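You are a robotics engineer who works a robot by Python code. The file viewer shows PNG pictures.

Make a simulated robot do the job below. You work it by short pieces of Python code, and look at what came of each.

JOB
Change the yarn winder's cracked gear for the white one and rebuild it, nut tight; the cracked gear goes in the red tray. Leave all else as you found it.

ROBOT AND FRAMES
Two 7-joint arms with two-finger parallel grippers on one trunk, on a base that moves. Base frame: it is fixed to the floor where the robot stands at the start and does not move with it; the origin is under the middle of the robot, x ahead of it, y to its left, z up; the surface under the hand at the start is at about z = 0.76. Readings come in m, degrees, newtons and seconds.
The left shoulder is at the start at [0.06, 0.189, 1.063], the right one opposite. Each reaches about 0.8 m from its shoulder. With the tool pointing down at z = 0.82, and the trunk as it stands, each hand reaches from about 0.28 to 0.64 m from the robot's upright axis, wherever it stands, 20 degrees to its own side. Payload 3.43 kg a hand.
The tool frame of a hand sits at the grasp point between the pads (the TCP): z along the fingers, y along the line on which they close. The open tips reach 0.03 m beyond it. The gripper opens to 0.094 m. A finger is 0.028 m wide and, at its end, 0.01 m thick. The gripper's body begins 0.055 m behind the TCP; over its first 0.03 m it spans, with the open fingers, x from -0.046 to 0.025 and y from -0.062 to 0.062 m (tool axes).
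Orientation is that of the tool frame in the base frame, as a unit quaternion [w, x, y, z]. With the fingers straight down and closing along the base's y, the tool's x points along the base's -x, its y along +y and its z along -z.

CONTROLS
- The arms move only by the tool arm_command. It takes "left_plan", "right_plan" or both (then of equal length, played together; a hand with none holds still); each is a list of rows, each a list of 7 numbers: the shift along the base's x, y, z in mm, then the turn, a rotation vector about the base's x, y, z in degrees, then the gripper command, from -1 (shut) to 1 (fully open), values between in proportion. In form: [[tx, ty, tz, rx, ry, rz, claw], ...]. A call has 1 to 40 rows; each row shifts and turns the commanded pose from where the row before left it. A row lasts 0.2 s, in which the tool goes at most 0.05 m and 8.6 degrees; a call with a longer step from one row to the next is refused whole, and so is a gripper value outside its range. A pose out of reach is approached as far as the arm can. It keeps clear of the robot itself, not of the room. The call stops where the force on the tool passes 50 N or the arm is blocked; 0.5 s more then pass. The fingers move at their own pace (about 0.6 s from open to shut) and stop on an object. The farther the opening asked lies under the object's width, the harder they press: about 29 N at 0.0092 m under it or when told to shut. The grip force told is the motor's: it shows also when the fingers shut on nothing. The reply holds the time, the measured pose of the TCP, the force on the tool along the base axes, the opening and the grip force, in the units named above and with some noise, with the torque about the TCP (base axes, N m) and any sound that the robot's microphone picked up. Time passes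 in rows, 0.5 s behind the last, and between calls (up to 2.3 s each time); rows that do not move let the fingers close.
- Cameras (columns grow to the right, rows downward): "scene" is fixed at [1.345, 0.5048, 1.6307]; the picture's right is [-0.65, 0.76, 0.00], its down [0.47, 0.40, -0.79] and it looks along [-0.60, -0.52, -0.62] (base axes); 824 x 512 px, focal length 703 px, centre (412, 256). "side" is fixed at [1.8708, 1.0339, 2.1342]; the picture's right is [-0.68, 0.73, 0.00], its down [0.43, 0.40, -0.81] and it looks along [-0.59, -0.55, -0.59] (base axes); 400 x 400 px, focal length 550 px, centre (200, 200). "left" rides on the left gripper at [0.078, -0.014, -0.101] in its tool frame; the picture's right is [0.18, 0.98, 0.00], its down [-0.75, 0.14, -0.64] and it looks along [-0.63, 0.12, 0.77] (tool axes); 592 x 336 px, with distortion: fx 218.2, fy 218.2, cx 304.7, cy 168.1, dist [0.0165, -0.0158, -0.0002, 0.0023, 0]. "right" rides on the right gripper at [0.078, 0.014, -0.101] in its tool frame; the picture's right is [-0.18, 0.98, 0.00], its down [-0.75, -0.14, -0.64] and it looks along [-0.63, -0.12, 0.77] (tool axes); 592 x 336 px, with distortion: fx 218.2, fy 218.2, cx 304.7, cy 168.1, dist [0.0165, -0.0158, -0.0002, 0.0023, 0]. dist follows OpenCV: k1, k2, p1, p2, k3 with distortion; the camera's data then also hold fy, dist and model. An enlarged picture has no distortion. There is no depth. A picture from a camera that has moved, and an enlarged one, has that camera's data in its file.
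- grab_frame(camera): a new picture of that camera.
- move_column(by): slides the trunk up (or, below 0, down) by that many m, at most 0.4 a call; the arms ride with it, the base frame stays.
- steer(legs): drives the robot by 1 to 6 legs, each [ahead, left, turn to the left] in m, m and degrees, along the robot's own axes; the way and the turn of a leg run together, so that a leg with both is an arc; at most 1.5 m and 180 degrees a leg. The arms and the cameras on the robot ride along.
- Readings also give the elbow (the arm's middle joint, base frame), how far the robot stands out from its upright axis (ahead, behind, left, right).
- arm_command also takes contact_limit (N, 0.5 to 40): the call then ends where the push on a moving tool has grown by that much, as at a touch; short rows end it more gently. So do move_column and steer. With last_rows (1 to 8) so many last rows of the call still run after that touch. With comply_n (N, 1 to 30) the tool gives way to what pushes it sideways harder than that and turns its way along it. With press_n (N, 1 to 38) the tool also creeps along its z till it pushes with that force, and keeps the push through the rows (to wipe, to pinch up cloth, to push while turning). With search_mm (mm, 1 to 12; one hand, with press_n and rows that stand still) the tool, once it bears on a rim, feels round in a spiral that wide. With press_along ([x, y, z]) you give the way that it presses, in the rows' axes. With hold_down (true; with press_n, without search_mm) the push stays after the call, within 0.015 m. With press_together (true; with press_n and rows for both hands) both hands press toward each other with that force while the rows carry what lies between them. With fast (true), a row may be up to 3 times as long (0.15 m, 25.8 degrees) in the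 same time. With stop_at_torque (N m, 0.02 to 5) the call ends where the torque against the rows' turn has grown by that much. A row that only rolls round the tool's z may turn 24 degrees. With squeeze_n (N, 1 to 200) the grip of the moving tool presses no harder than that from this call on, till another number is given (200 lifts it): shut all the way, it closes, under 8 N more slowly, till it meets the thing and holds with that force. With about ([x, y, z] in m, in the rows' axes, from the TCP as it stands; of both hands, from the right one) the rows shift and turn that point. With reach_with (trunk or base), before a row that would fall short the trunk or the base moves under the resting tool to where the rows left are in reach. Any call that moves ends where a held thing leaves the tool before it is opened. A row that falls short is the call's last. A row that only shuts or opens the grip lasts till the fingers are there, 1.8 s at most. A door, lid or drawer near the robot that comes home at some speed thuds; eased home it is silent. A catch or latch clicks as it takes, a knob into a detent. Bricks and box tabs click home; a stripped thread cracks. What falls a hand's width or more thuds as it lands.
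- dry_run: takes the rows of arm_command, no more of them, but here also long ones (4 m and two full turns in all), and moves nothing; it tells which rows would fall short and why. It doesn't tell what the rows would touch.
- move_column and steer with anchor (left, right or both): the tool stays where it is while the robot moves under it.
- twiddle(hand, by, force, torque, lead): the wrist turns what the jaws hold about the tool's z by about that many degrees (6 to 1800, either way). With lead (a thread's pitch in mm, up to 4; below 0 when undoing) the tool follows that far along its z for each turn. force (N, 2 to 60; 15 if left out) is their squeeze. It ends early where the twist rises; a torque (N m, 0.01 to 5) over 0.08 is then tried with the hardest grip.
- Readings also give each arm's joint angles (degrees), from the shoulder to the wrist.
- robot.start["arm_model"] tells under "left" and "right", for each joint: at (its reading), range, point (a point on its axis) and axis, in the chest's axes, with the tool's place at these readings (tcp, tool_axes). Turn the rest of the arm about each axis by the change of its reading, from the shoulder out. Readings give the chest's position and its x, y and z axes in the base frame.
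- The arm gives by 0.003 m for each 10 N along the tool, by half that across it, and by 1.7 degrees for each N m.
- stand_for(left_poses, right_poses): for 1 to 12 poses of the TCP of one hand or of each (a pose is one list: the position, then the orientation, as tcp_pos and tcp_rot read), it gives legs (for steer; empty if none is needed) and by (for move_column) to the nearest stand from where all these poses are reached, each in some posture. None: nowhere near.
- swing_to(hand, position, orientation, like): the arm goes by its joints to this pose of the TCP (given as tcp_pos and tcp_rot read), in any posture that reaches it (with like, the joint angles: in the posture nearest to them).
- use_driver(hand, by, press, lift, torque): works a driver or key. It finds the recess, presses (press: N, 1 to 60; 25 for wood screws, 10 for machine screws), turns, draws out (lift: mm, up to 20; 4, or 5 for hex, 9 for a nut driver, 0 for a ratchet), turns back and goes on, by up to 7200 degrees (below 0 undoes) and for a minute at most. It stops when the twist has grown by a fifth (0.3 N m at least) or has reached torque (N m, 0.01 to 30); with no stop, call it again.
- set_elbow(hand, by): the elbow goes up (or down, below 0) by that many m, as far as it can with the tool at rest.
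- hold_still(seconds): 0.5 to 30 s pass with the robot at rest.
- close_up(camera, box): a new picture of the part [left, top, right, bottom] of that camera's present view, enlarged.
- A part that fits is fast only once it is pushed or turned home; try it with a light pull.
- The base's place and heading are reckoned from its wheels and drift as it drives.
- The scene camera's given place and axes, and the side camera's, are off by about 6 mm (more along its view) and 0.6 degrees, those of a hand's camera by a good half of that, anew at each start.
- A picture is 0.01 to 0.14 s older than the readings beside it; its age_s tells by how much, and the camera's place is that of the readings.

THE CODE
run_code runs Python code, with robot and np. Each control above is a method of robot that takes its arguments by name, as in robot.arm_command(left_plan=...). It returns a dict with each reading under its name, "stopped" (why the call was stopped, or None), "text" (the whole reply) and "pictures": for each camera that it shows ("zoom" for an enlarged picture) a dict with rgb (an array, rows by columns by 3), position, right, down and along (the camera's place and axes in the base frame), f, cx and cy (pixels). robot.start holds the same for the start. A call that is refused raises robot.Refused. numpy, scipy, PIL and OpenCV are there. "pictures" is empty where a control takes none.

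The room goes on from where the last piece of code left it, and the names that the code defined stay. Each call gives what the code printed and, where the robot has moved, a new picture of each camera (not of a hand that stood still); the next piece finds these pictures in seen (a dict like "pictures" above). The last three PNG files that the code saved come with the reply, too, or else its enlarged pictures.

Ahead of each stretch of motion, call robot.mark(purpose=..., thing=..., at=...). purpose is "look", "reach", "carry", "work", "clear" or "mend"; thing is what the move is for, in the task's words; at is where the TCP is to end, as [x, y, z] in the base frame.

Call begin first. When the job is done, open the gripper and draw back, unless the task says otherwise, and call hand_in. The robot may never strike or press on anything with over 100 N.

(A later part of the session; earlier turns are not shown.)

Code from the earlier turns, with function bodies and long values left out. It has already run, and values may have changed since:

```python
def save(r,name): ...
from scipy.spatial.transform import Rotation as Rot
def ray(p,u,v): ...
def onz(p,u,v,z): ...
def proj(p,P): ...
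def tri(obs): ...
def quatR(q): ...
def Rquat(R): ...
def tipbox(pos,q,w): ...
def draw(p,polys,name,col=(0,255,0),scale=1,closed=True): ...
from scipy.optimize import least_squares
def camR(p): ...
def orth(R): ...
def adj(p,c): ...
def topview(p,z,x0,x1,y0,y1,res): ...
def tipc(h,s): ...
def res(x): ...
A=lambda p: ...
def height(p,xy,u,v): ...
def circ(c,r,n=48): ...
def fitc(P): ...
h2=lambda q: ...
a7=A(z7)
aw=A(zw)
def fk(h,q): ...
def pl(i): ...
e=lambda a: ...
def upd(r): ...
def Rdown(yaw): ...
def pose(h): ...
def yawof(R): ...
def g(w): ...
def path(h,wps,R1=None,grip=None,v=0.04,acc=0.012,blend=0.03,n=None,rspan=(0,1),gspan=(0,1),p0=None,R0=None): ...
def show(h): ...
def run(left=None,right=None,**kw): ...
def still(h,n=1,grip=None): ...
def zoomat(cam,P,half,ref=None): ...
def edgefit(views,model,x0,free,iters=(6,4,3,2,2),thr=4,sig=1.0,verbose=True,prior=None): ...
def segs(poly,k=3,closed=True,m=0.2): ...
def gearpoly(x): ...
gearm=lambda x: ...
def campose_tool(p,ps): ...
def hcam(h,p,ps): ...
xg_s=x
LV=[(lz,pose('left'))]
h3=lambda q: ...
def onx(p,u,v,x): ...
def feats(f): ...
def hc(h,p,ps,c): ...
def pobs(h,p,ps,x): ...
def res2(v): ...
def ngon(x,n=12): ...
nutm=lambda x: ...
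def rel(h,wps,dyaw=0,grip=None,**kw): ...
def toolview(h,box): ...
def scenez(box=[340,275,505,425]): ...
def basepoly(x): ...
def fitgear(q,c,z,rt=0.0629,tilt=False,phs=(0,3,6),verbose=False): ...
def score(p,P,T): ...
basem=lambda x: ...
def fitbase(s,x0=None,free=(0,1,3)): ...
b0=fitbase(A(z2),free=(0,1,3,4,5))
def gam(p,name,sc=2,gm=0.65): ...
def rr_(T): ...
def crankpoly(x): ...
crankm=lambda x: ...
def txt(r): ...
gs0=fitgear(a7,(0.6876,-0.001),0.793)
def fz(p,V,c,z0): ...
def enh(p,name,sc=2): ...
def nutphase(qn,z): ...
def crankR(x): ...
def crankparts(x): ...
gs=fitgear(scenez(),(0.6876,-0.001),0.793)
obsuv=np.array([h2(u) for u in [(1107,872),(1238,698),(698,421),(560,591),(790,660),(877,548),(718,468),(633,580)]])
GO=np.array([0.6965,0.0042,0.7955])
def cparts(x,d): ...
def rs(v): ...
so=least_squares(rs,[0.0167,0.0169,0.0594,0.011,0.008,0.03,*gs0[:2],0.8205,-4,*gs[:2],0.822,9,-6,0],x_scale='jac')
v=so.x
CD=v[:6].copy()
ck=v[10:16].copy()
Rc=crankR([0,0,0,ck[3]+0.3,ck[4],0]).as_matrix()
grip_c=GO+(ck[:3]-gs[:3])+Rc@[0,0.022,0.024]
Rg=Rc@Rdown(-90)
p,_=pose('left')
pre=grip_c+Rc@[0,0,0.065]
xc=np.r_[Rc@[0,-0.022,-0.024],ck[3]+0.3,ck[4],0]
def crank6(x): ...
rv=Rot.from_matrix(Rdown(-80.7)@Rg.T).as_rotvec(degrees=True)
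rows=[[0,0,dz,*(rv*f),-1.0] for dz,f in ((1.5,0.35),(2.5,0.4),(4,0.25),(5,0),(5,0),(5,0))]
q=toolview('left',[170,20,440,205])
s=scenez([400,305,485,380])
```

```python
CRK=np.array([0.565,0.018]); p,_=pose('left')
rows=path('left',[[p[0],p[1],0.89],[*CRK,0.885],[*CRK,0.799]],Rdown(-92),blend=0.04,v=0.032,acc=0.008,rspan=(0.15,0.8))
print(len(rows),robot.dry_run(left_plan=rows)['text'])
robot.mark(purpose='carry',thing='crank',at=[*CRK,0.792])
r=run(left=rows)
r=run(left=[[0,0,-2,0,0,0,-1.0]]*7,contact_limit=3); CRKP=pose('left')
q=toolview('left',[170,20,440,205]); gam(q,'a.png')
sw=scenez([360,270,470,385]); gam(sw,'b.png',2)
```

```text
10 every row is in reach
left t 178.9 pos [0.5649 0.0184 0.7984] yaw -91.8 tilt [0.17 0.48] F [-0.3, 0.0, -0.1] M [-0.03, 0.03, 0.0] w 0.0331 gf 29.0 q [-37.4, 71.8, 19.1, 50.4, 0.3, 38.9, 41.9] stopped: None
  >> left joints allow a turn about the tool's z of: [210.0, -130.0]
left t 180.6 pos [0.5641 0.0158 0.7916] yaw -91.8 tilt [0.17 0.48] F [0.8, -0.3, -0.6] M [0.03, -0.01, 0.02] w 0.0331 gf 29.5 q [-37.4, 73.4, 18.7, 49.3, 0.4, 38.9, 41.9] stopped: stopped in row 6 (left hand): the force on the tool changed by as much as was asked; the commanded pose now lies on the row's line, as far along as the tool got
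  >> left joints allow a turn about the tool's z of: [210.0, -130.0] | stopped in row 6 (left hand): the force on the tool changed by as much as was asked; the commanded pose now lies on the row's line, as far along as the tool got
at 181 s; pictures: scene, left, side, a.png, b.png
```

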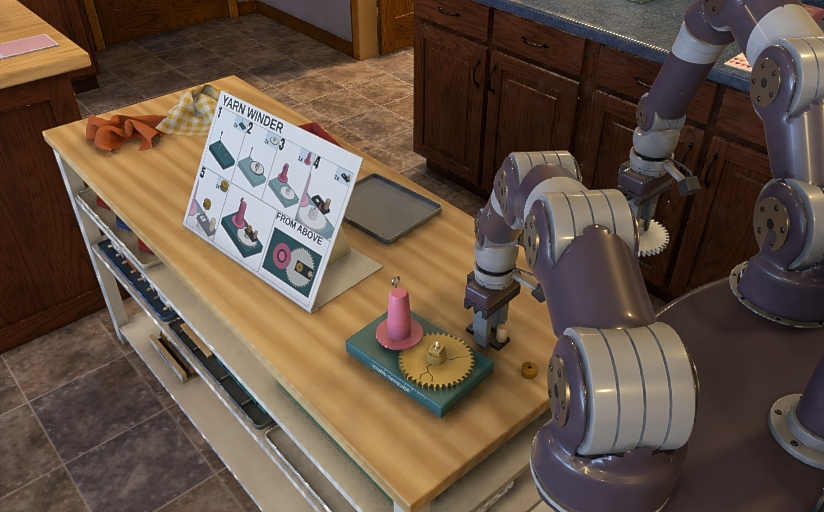

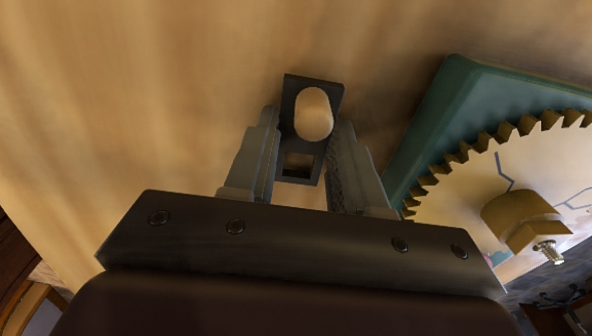

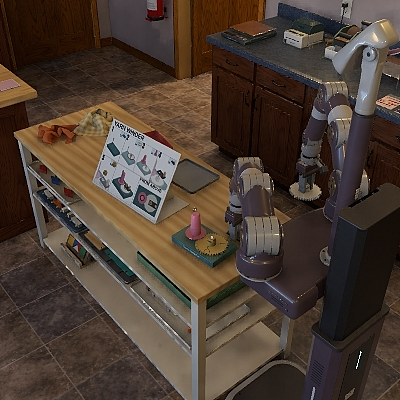

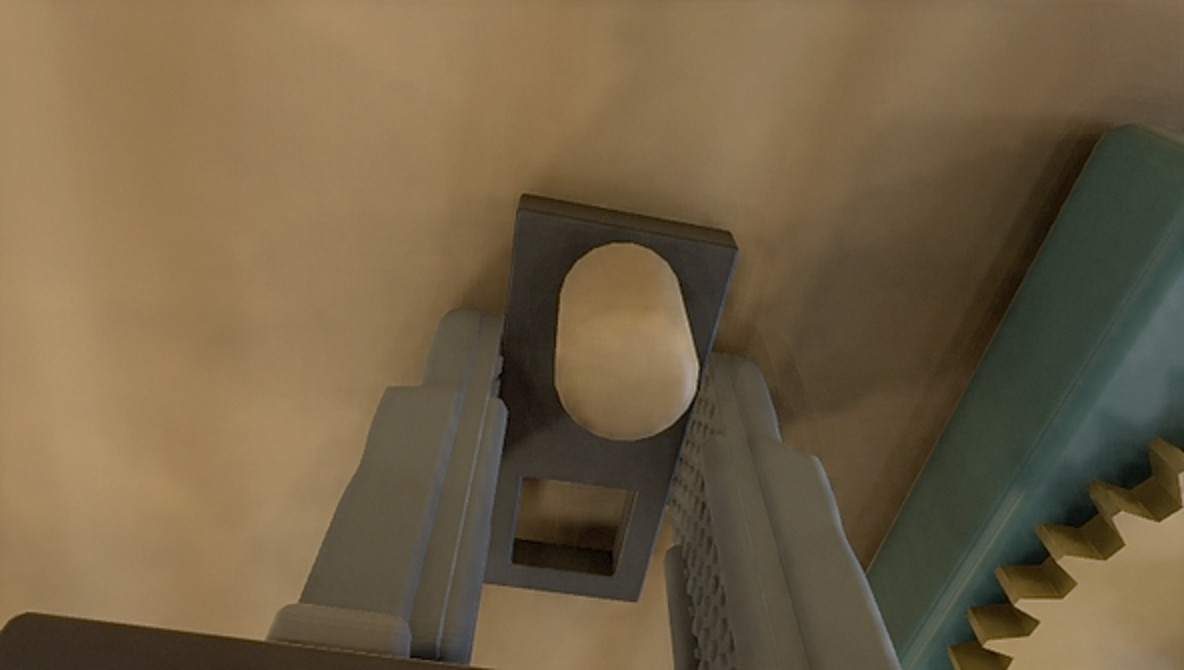

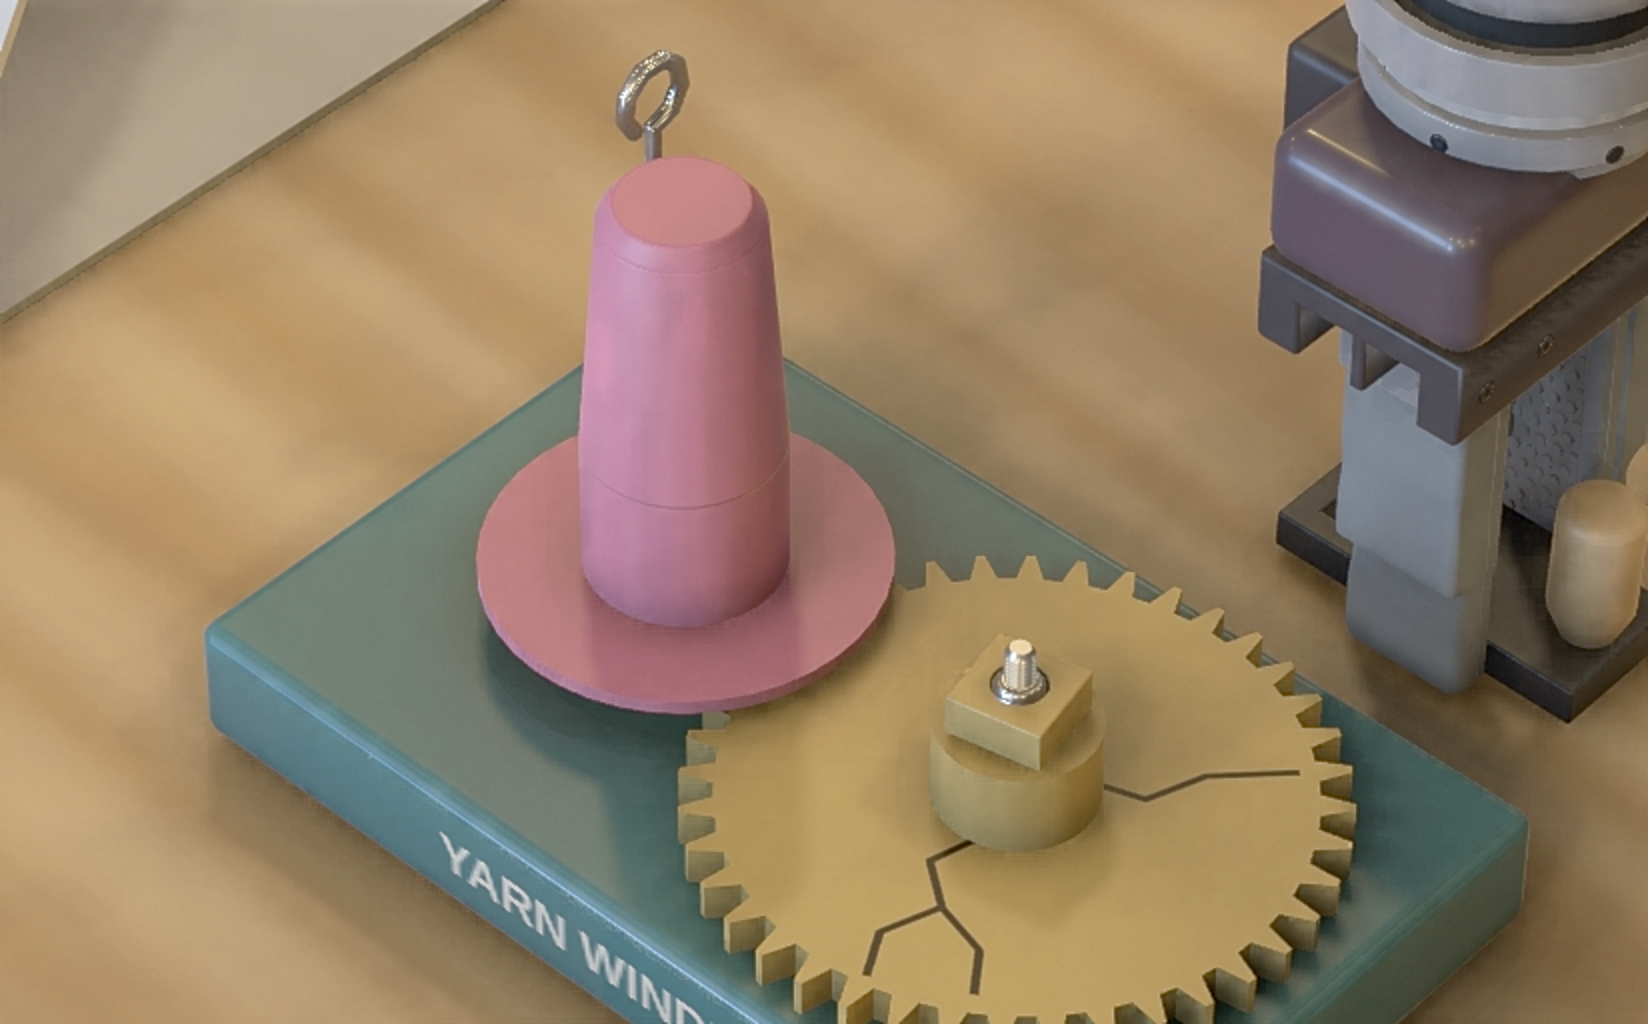

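```python
def circm(x,n=60):
    a=np.linspace(0,2*np.pi,n,endpoint=False); return np.c_[x[0]+x[3]*np.cos(a),x[1]+x[3]*np.sin(a),x[2]+0*a],np.c_[-np.sin(a),np.cos(a),0*a]
lp=hcam('left',*LV[1]); g_h=np.array([0.6965,0.0053,0.7949]); g_s=xg_s[:3]
for dz in (0.007,0.009,0.011):
    Ph=[onz(lp,*h2(u),g_h[2]+dz)-g_h for u in [(445,479),(480,453),(545,443),(600,452),(648,485),(668,530),(655,580),(612,622),(470,615),(440,585)]]
    Ps=[onz(aw,*h2(u),g_s[2]+dz)-g_s for u in [(594,640),(612,570),(700,501),(945,497),(1030,556),(1057,635),(1030,712),(940,775),(825,794),(700,770),(620,708)]]
    print(dz,fitc(Ph),fitc(Ps))
gs=fitgear(sw,(0.688,-0.0016),0.7933); print('gear now',gs)
gs=edgefit([(sw,None)],gearm,np.r_[0.688,-0.0016,0.793,gs[3:]],[0,1,3],iters=(3,2,2)); print(gs)
dz=0.008
Ps=[onz(sw,*h2(u),gs[2]+dz) for u in [(477,560),(500,486),(577,436),(792,433),(870,485),(896,550),(870,628),(790,684),(685,702),(570,676),(500,622)]]
c,r_,e_=fitc(Ps); print('spool-gear',c-gs[:2],np.linalg.norm(c-gs[:2]),r_,e_,'top',height(sw,c,*h2((682,201)))-gs[2])
t=onz(sw,*h2((686,625)),gs[2]+dz); print('body r',np.linalg.norm(t[:2]-c),'cyl top',height(sw,t[:2],*h2((684,509)))-gs[2])
sq=np.array([onz(sw,*h2(u),gs[2]+0.0272) for u in [(946,700),(1040,737),(1093,671),(1003,634)]]); print(sq-gs[:3],np.degrees(np.arctan2(sq[:,1]-sq[:,1].mean(),sq[:,0]-sq[:,0].mean())))
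```

```text
0.007 (array([-0.003, -0.084]), np.float64(0.03992795236960097), np.float64(0.0005419929781515777)) (array([-0.0025, -0.0832]), np.float64(0.040287483634047556), np.float64(0.000195493238142804))
0.009 (array([-0.0031, -0.0823]), np.float64(0.0395246460041001), np.float64(0.0005365183869147912)) (array([-0.0009, -0.0818]), np.float64(0.04019047806069179), np.float64(0.0001950225228748667))
0.011 (array([-0.0031, -0.0807]), np.float64(0.03912133963859832), np.float64(0.0005310437956780175)) (array([ 0.0006, -0.0804]), np.float64(0.04009347248733634), np.float64(0.00019455180760693456))
gear now [ 0.6873 -0.0018  0.7929  0.7511  0.0629  0.0564  0.0008  0.0027  0.      0.    ]
n [244] of 320 med res 0.25
[ 0.6873 -0.0018  0.793   0.7478  0.0629  0.0564  0.0008  0.0027  0.      0.    ]
spool-gear [-0.0007 -0.0823] 0.08228995299337415 0.04015577152052965 0.0003681324944526855 top 0.09630787686801834
body r 0.019608932225224335 cyl top 0.03785285856502363
[[ 0.0122 -0.0074  0.0272]
 [ 0.0083  0.0114  0.0272]
 [-0.0113  0.0081  0.0272]
 [-0.0079 -0.0105  0.0272]] [ -33.3129   54.2711  146.5721 -127.0715]
at 181 s; pictures: none, as the robot has not moved
```

```python
SP=np.array([0.6945,-0.079]); p,_=pose('left')
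robot.mark(purpose='clear',thing='crank',at=[p[0],p[1],0.87])
r=run(left=still('left',1,g(0.052)))
rows=path('left',[[p[0],p[1],0.89],[SP[0],0.0,0.895],[SP[0],SP[1],0.868],[*SP,0.846]],Rdown(-92),g(0.07),blend=0.028,v=0.032,acc=0.008,gspan=(0.15,0.5))
print(len(rows),robot.dry_run(left_plan=rows)['text'])
robot.mark(purpose='reach',thing='spool',at=[*SP,0.846])
r=run(left=rows)
q=toolview('left',[170,10,440,195]); 
xf=edgefit([(q,None)],circm,[0,0,0.8025-0.846,0.040],[0,1],iters=(12,8,5,3,2)); print(xf)
draw(q,[circm(xf)[0]],'a.png',scale=2)
s=scenez([360,250,470,385]); gam(s,'b.png',1)
```

```text
left t 181.2 pos [0.566  0.0174 0.792 ] yaw -92.3 tilt [0.09 0.4 ] F [0.0, 0.1, 1.0] M [-0.02, 0.02, -0.01] w 0.0521 gf 0.1 q [-37.4, 72.9, 19.1, 49.8, 0.4, 38.3, 41.6] stopped: None
  >> left joints allow a turn about the tool's z of: [210.0, -130.0]
13 every row is in reach
left t 184.3 pos [ 0.6944 -0.0791  0.8449] yaw -91.8 tilt [ 0.16 -0.  ] F [0.3, 0.6, 0.5] M [-0.01, -0.02, 0.0] w 0.0705 gf 0.0 q [-19.2, 64.1, 20.1, 55.0, -0.1, 40.7, 24.3] stopped: None
  >> left joints allow a turn about the tool's z of: [190.0, -140.0]
n [42] of 60 med res 0.59
[ 0.0002 -0.0011 -0.0435  0.04  ]
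at 184 s; pictures: scene, left, side, a.png, b.png
```

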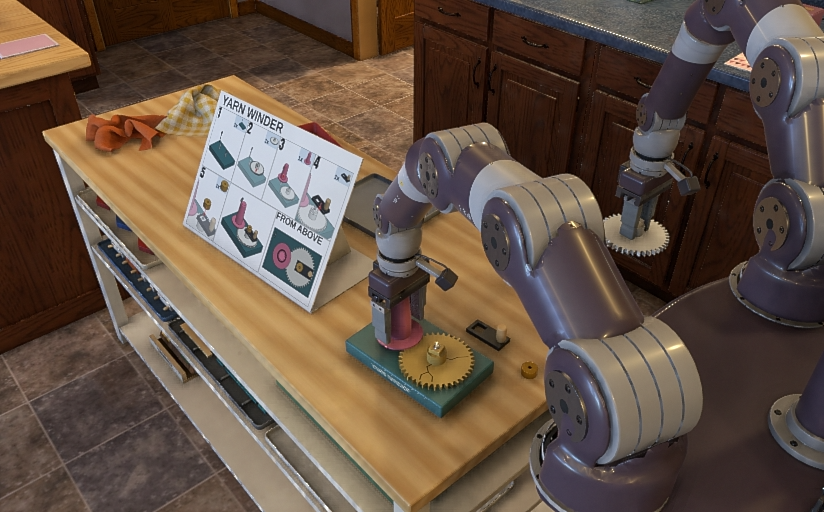

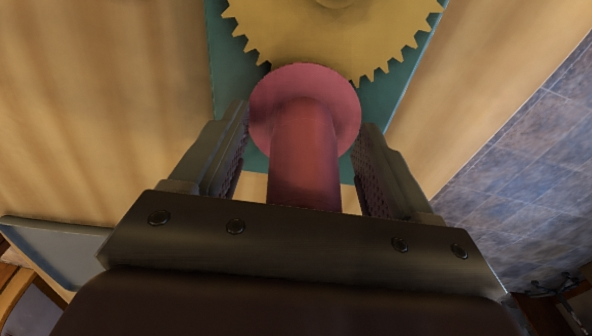

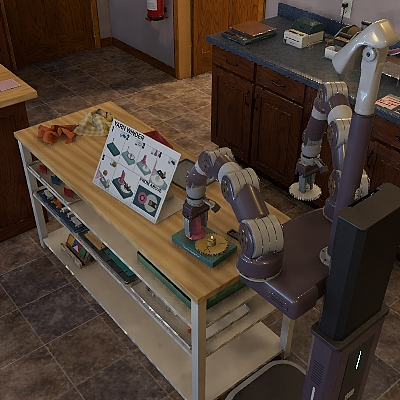

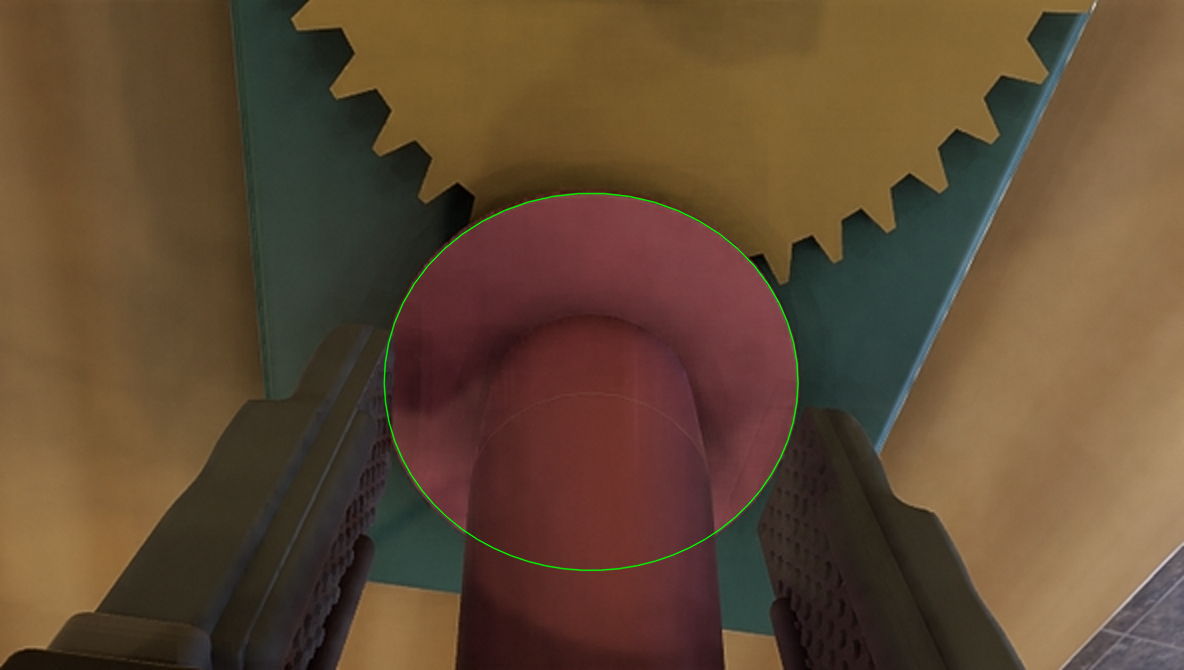

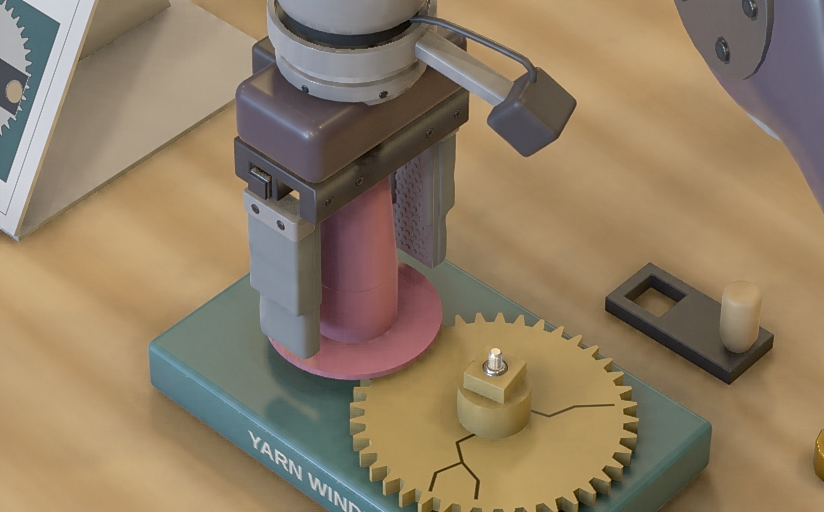

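```python
robot.mark(purpose='carry',thing='spool',at=[0.485,0.10,0.818])
r=run(left=[[0.2,-0.6,0,0,0,0,g(0.05)],[0,0,0,0,0,0,-1.0]]); SPP0=pose('left')
gs_mesh=edgefit([(scenez(),None)],gearm,gs,[0,1,3],iters=(3,2,2)); print(gs_mesh)
r=run(left=[[0,0,dz,0,0,0,-1.0] for dz in [2,4]+[5]*11],contact_limit=8)
q=toolview('left',[170,10,440,195]); gam(q,'a.png')
s=scenez([360,250,470,385]); gam(s,'b.png',2)
```

```text
left t 185.5 pos [ 0.6944 -0.0808  0.8444] yaw -91.8 tilt [ 0.16 -0.  ] F [0.3, 0.5, 0.3] M [0.0, -0.02, 0.01] w 0.0386 gf 28.7 q [-19.2, 64.4, 19.9, 54.7, -0.1, 40.9, 24.3] stopped: None
  >> left joints allow a turn about the tool's z of: [190.0, -140.0]
n [272] of 320 med res 0.25
[ 0.6874 -0.0019  0.793   0.7462  0.0629  0.0564  0.0008  0.0027  0.      0.    ]
left t 188.5 pos [ 0.6936 -0.0806  0.9066] yaw -91.8 tilt [ 0.16 -0.  ] F [-0.5, 0.4, -0.3] M [-0.02, -0.03, -0.03] w 0.0386 gf 29.1 q [-19.2, 55.2, 19.9, 60.1, -0.1, 44.6, 24.3] stopped: None
  >> left joints allow a turn about the tool's z of: [190.0, -140.0]
at 189 s; pictures: scene, left, side, a.png, b.png
```

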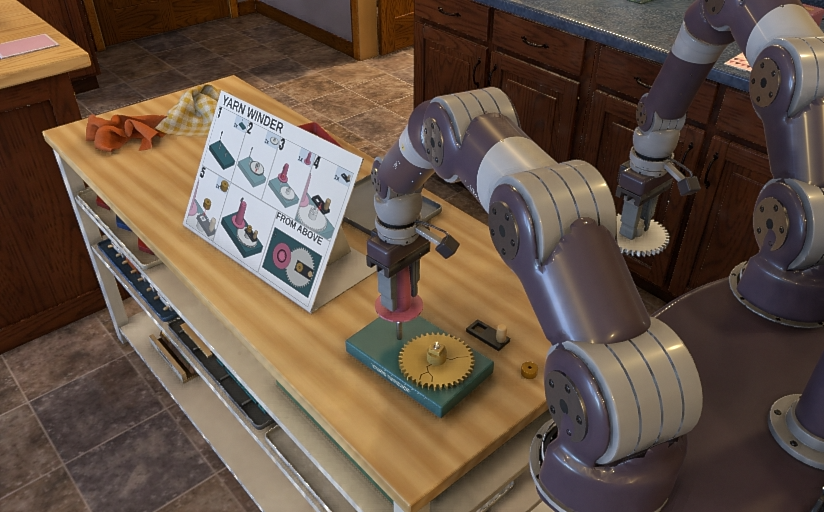

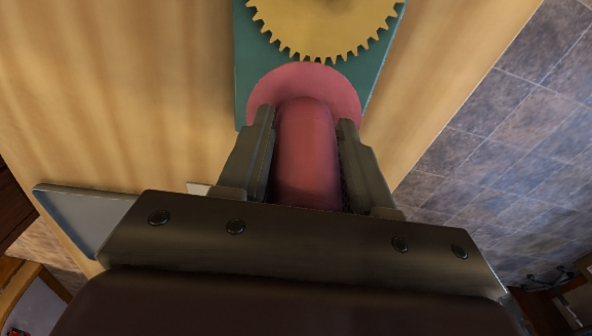

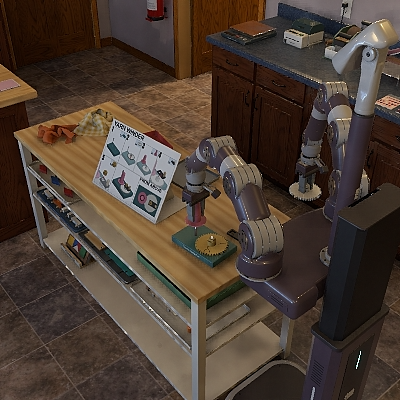

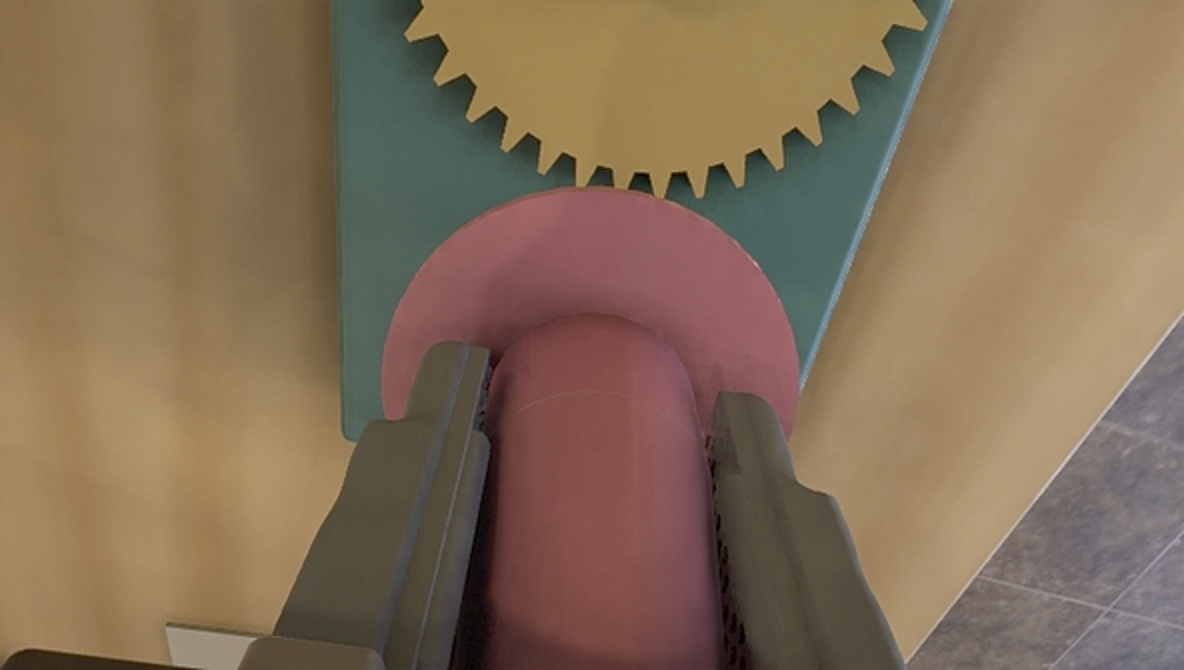

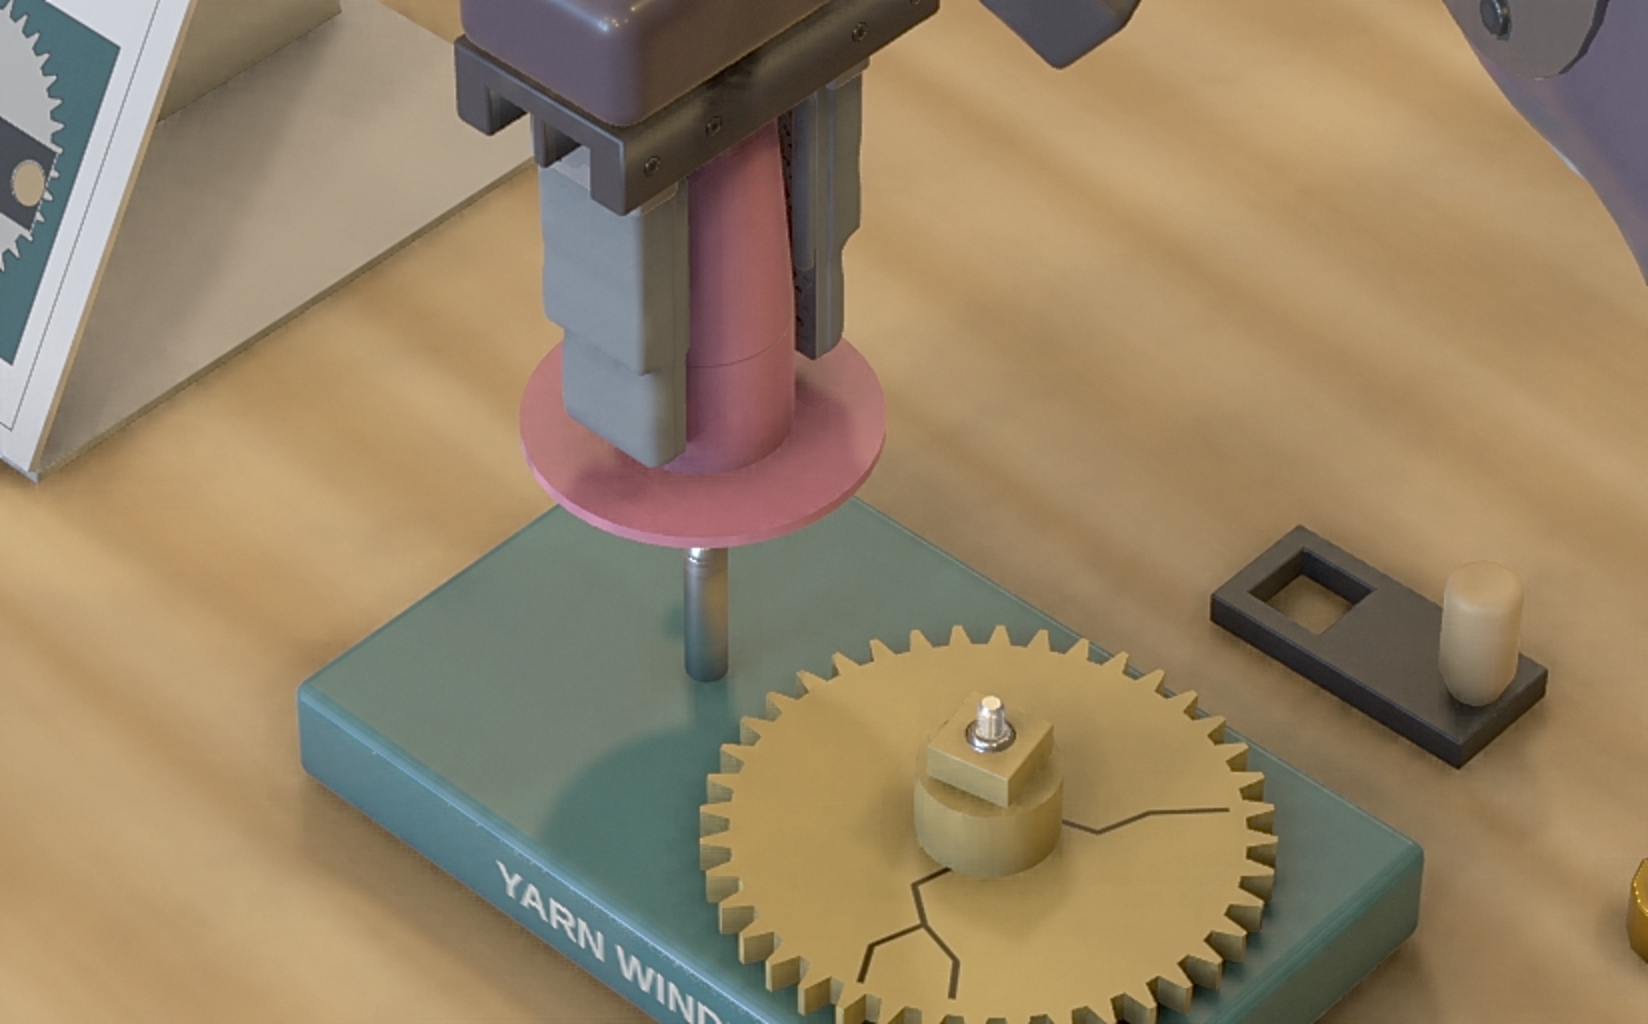

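```python
SPT=np.array([0.488,0.098]); p,R=pose('left')
rows=path('left',[[p[0],p[1],0.93],[*SPT,0.905],[*SPT,0.825]],None,blend=0.04,v=0.035,acc=0.008)
print(len(rows),robot.dry_run(left_plan=rows)['text'])
robot.mark(purpose='carry',thing='spool',at=[*SPT,0.818])
r=run(left=rows)
r=run(left=[[0,0,-2,0,0,0,-1.0]]*7,contact_limit=3); SPP=pose('left')
q=toolview('left',[170,10,440,195]); gam(q,'a.png')
sp_=scenez([365,295,475,395]); gam(sp_,'b.png',2)
```

```text
14 every row is in reach
left t 191.7 pos [0.4897 0.1007 0.8233] yaw -91.8 tilt [ 0.16 -0.  ] F [0.0, 0.3, -1.9] M [-0.01, -0.01, 0.02] w 0.0386 gf 28.6 q [-50.3, 68.2, 19.4, 51.7, -0.2, 40.5, 55.4] stopped: None
  >> left joints allow a turn about the tool's z of: [220.0, -110.0]
left t 193.6 pos [0.4881 0.0997 0.8133] yaw -91.8 tilt [ 0.16 -0.  ] F [-0.1, 0.8, 0.2] M [0.02, -0.03, 0.0] w 0.0386 gf 28.7 q [-50.2, 70.2, 18.9, 50.3, -0.2, 40.5, 55.3] stopped: stopped in row 7 (left hand): the force on the tool changed by as much as was asked; the commanded pose now lies on the row's line, as far along as the tool got
  >> left joints allow a turn about the tool's z of: [220.0, -110.0] | stopped in row 7 (left hand): the force on the tool changed by as much as was asked; the commanded pose now lies on the row's line, as far along as the tool got
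at 194 s; pictures: scene, left, side, a.png, b.png
```

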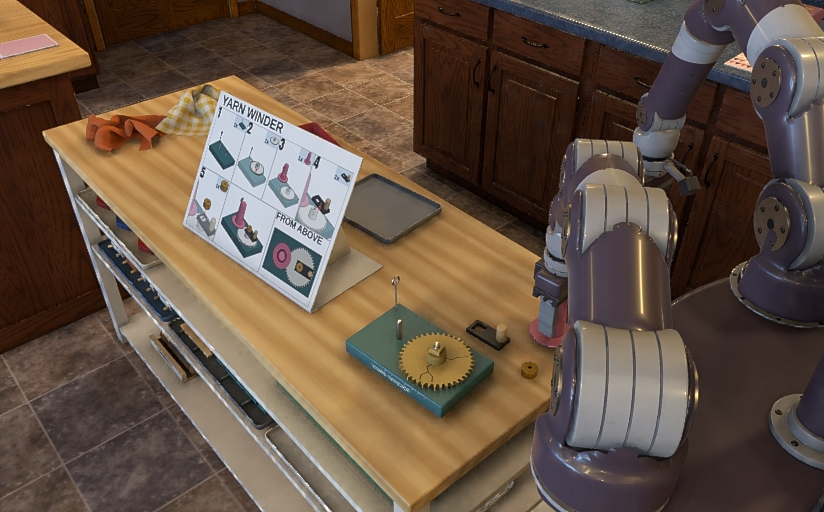

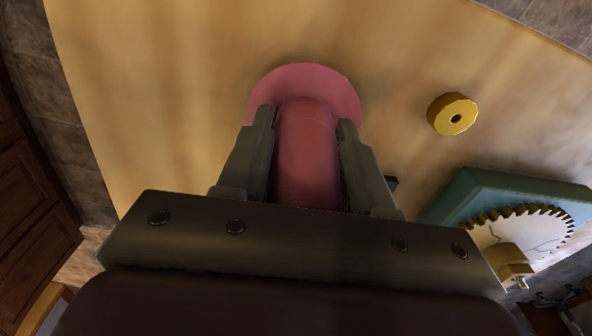

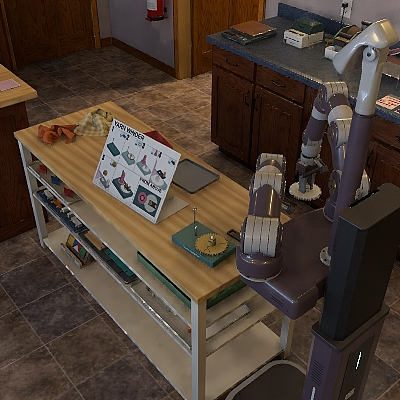

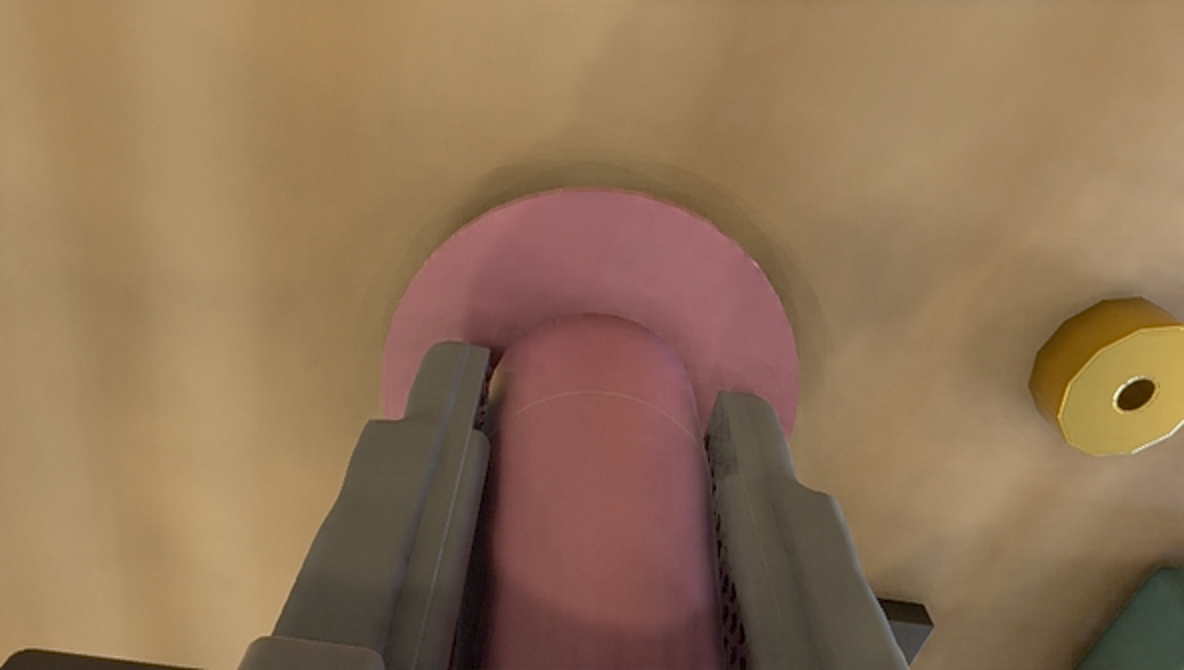

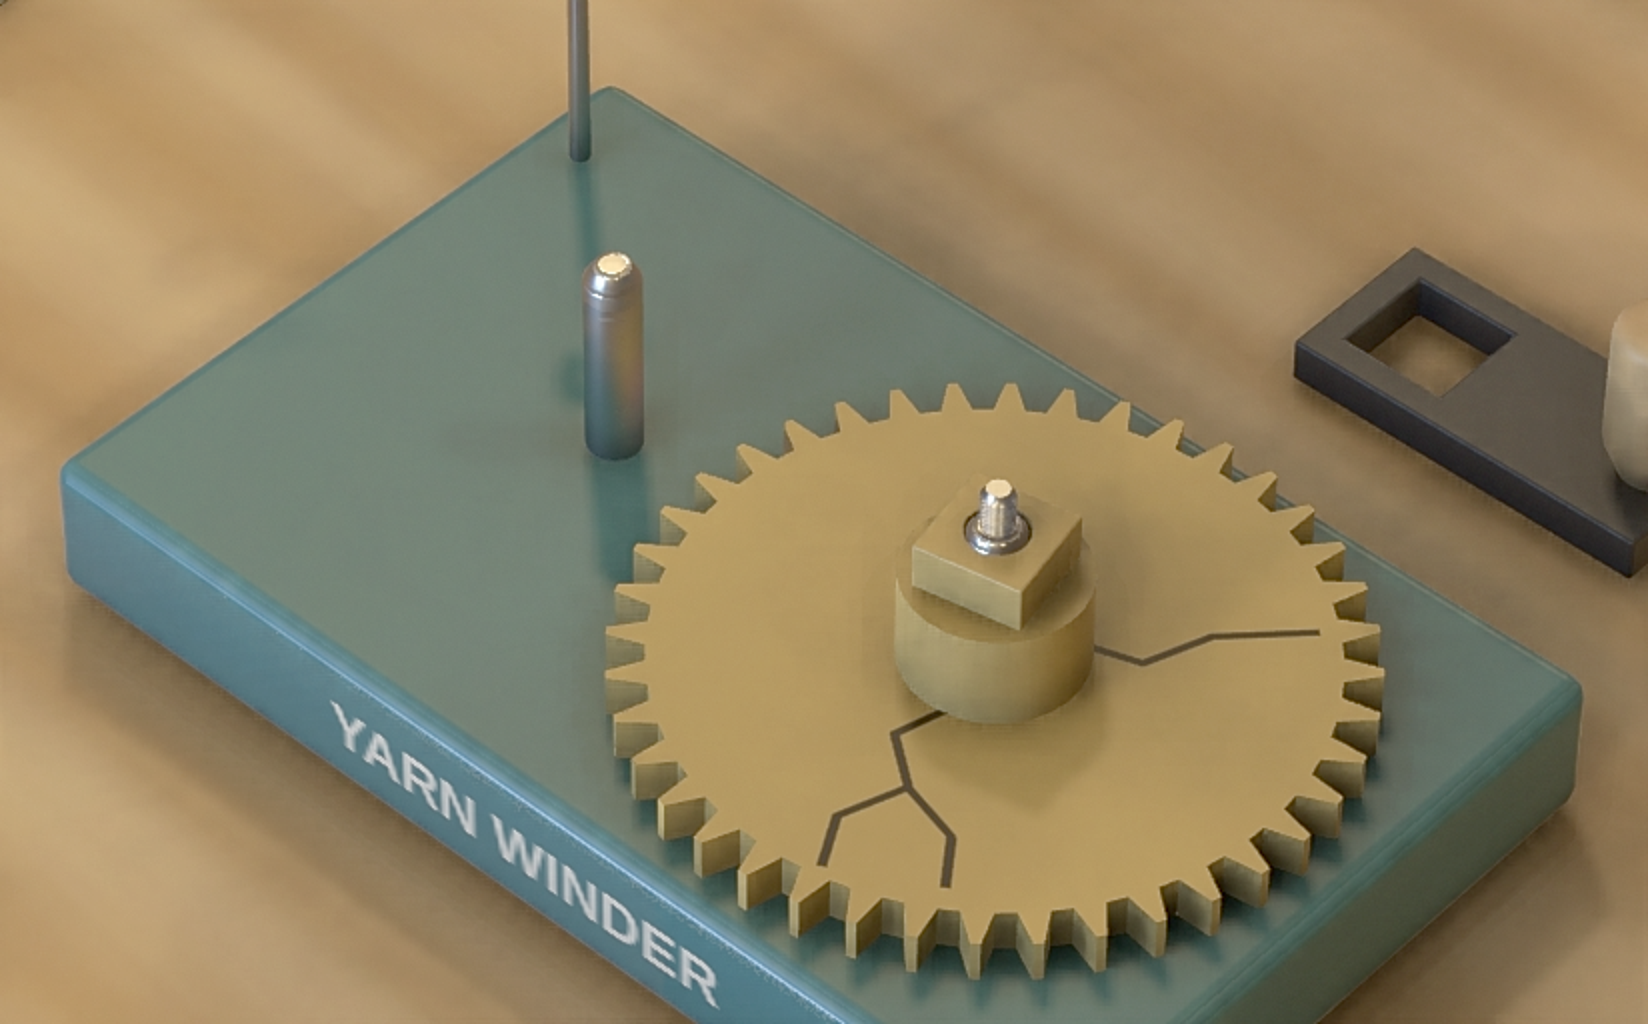

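```python
p,_=pose('left')
robot.mark(purpose='clear',thing='spool',at=[p[0],p[1],0.90])
r=run(left=still('left',1,g(0.062)))
GC=np.array([0.696,0.004])
rows=path('left',[[p[0],p[1],0.935],[*GC,0.905],[*GC,0.8295]],Rdown(-92),g(0.052),blend=0.032,v=0.036,acc=0.008,gspan=(0.4,0.7))
print(len(rows),robot.dry_run(left_plan=rows)['text'])
robot.mark(purpose='reach',thing='cracked gear',at=[*GC,0.8295])
r=run(left=rows)
q=toolview('left',[140,10,470,200]); x=fitgear(q,(0,0),-0.034,tilt=True); print('gear',x); draw(q,[gearpoly(x)],'a.png',scale=2)
```

```text
left t 194.2 pos [0.4884 0.0986 0.8141] yaw -91.8 tilt [0.24 0.08] F [0.1, -0.8, -0.1] M [0.01, 0.01, 0.0] w 0.0625 gf 0.1 q [-50.1, 70.3, 18.8, 50.2, -0.2, 40.7, 55.2] stopped: None
  >> left joints allow a turn about the tool's z of: [220.0, -110.0]
15 every row is in reach
left t 197.5 pos [0.6974 0.0052 0.831 ] yaw -91.9 tilt [-0.09 -0.4 ] F [0.8, -0.2, 0.2] M [-0.02, 0.02, -0.03] w 0.0521 gf 0.1 q [-24.0, 50.9, 32.2, 71.8, -0.2, 24.6, 29.0] stopped: None
  >> left joints allow a turn about the tool's z of: [200.0, -140.0]
gear [ 0.0001 -0.0015 -0.0347  1.0818  0.0629  0.0564  0.0008  0.0027  0.0376  0.0041]
at 198 s; pictures: scene, left, side, a.png
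```

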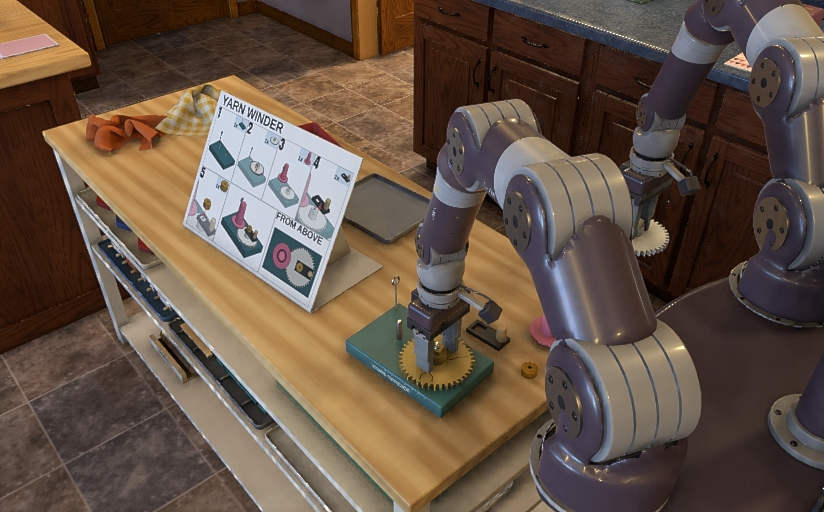

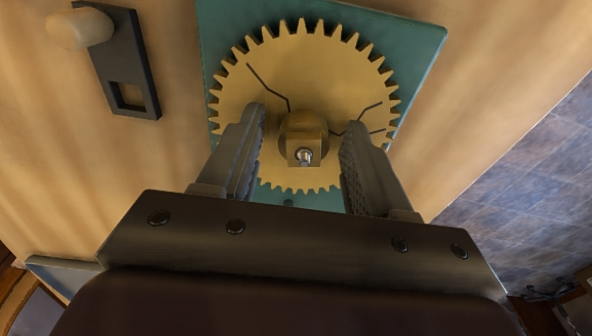

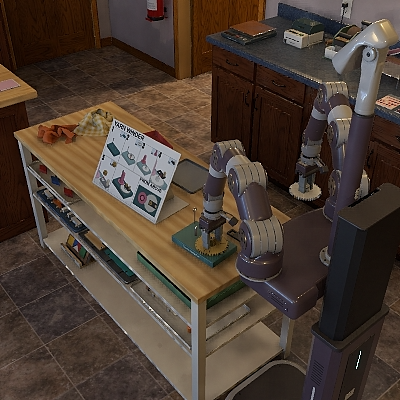

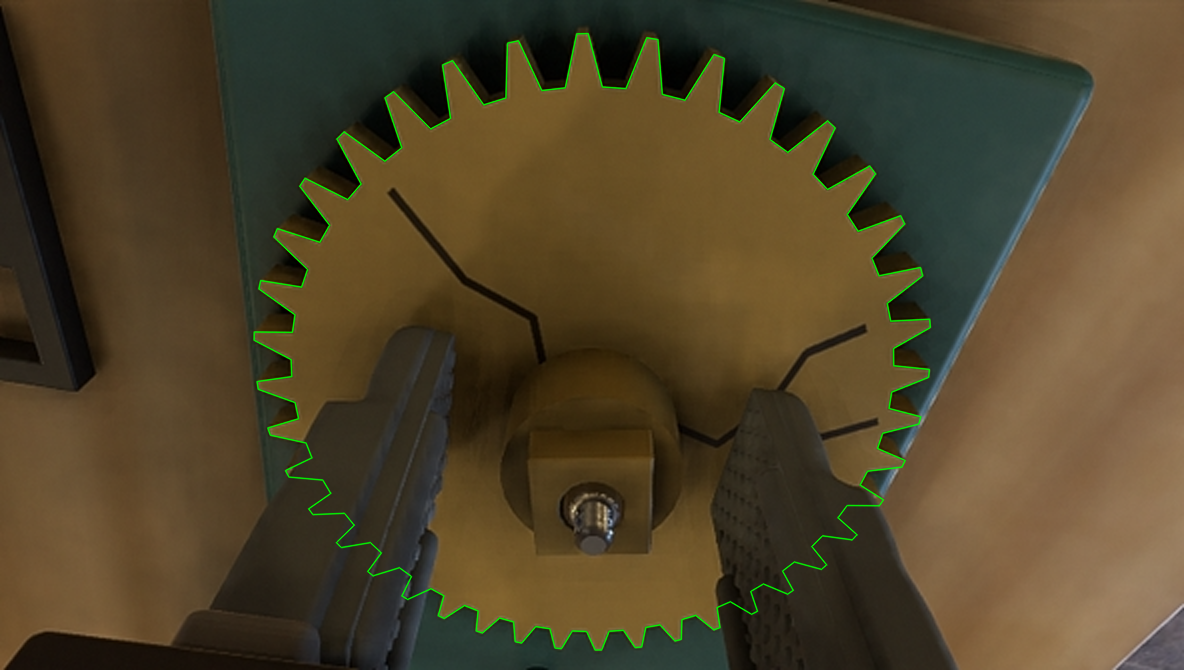

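```python
robot.mark(purpose='carry',thing='cracked gear',at=[0.90,0.09,1.05])
r=run(left=[[0,-1.3,-0.6,0,0,0,g(0.04)],[0,0,0,0,0,0,-1.0]])
r=run(left=[[0,0,dz,0,0,0,-1.0] for dz in [2,4]+[5]*10],contact_limit=8)
q=toolview('left',[140,10,470,200]); xcr=fitgear(q,(0,0),-0.034,tilt=True); print('gear',xcr); draw(q,[gearpoly(xcr)],'a.png',scale=2)
s=scenez(); print(fitbase(s,b0)); gam(s,'b.png',1)
```

```text
left t 198.3 pos [0.6959 0.004  0.8291] yaw -91.9 tilt [-0.09 -0.4 ] F [1.6, 2.1, -0.7] M [0.08, -0.08, 0.01] w 0.0304 gf 29.4 q [-23.9, 51.3, 32.0, 71.4, -0.1, 24.9, 28.9] stopped: None
  >> left joints allow a turn about the tool's z of: [200.0, -140.0]
left t 201.2 pos [0.6962 0.0039 0.8859] yaw -91.9 tilt [-0.17 -0.48] F [-0.1, 0.1, -0.1] M [0.01, 0.0, 0.0] w 0.0304 gf 29.2 q [-23.8, 42.5, 31.3, 76.8, 0.0, 28.7, 28.7] stopped: None
  >> left joints allow a turn about the tool's z of: [200.0, -140.0]
gear [-0.0001 -0.0011 -0.0339  1.1017  0.0629  0.0564  0.0008  0.0027 -0.1199  0.193 ]
n [48] of 56 med res 0.17
[ 0.6884 -0.041   0.785  -1.7911  0.0683  0.1089]
at 201 s; pictures: scene, left, side, a.png, b.png
```

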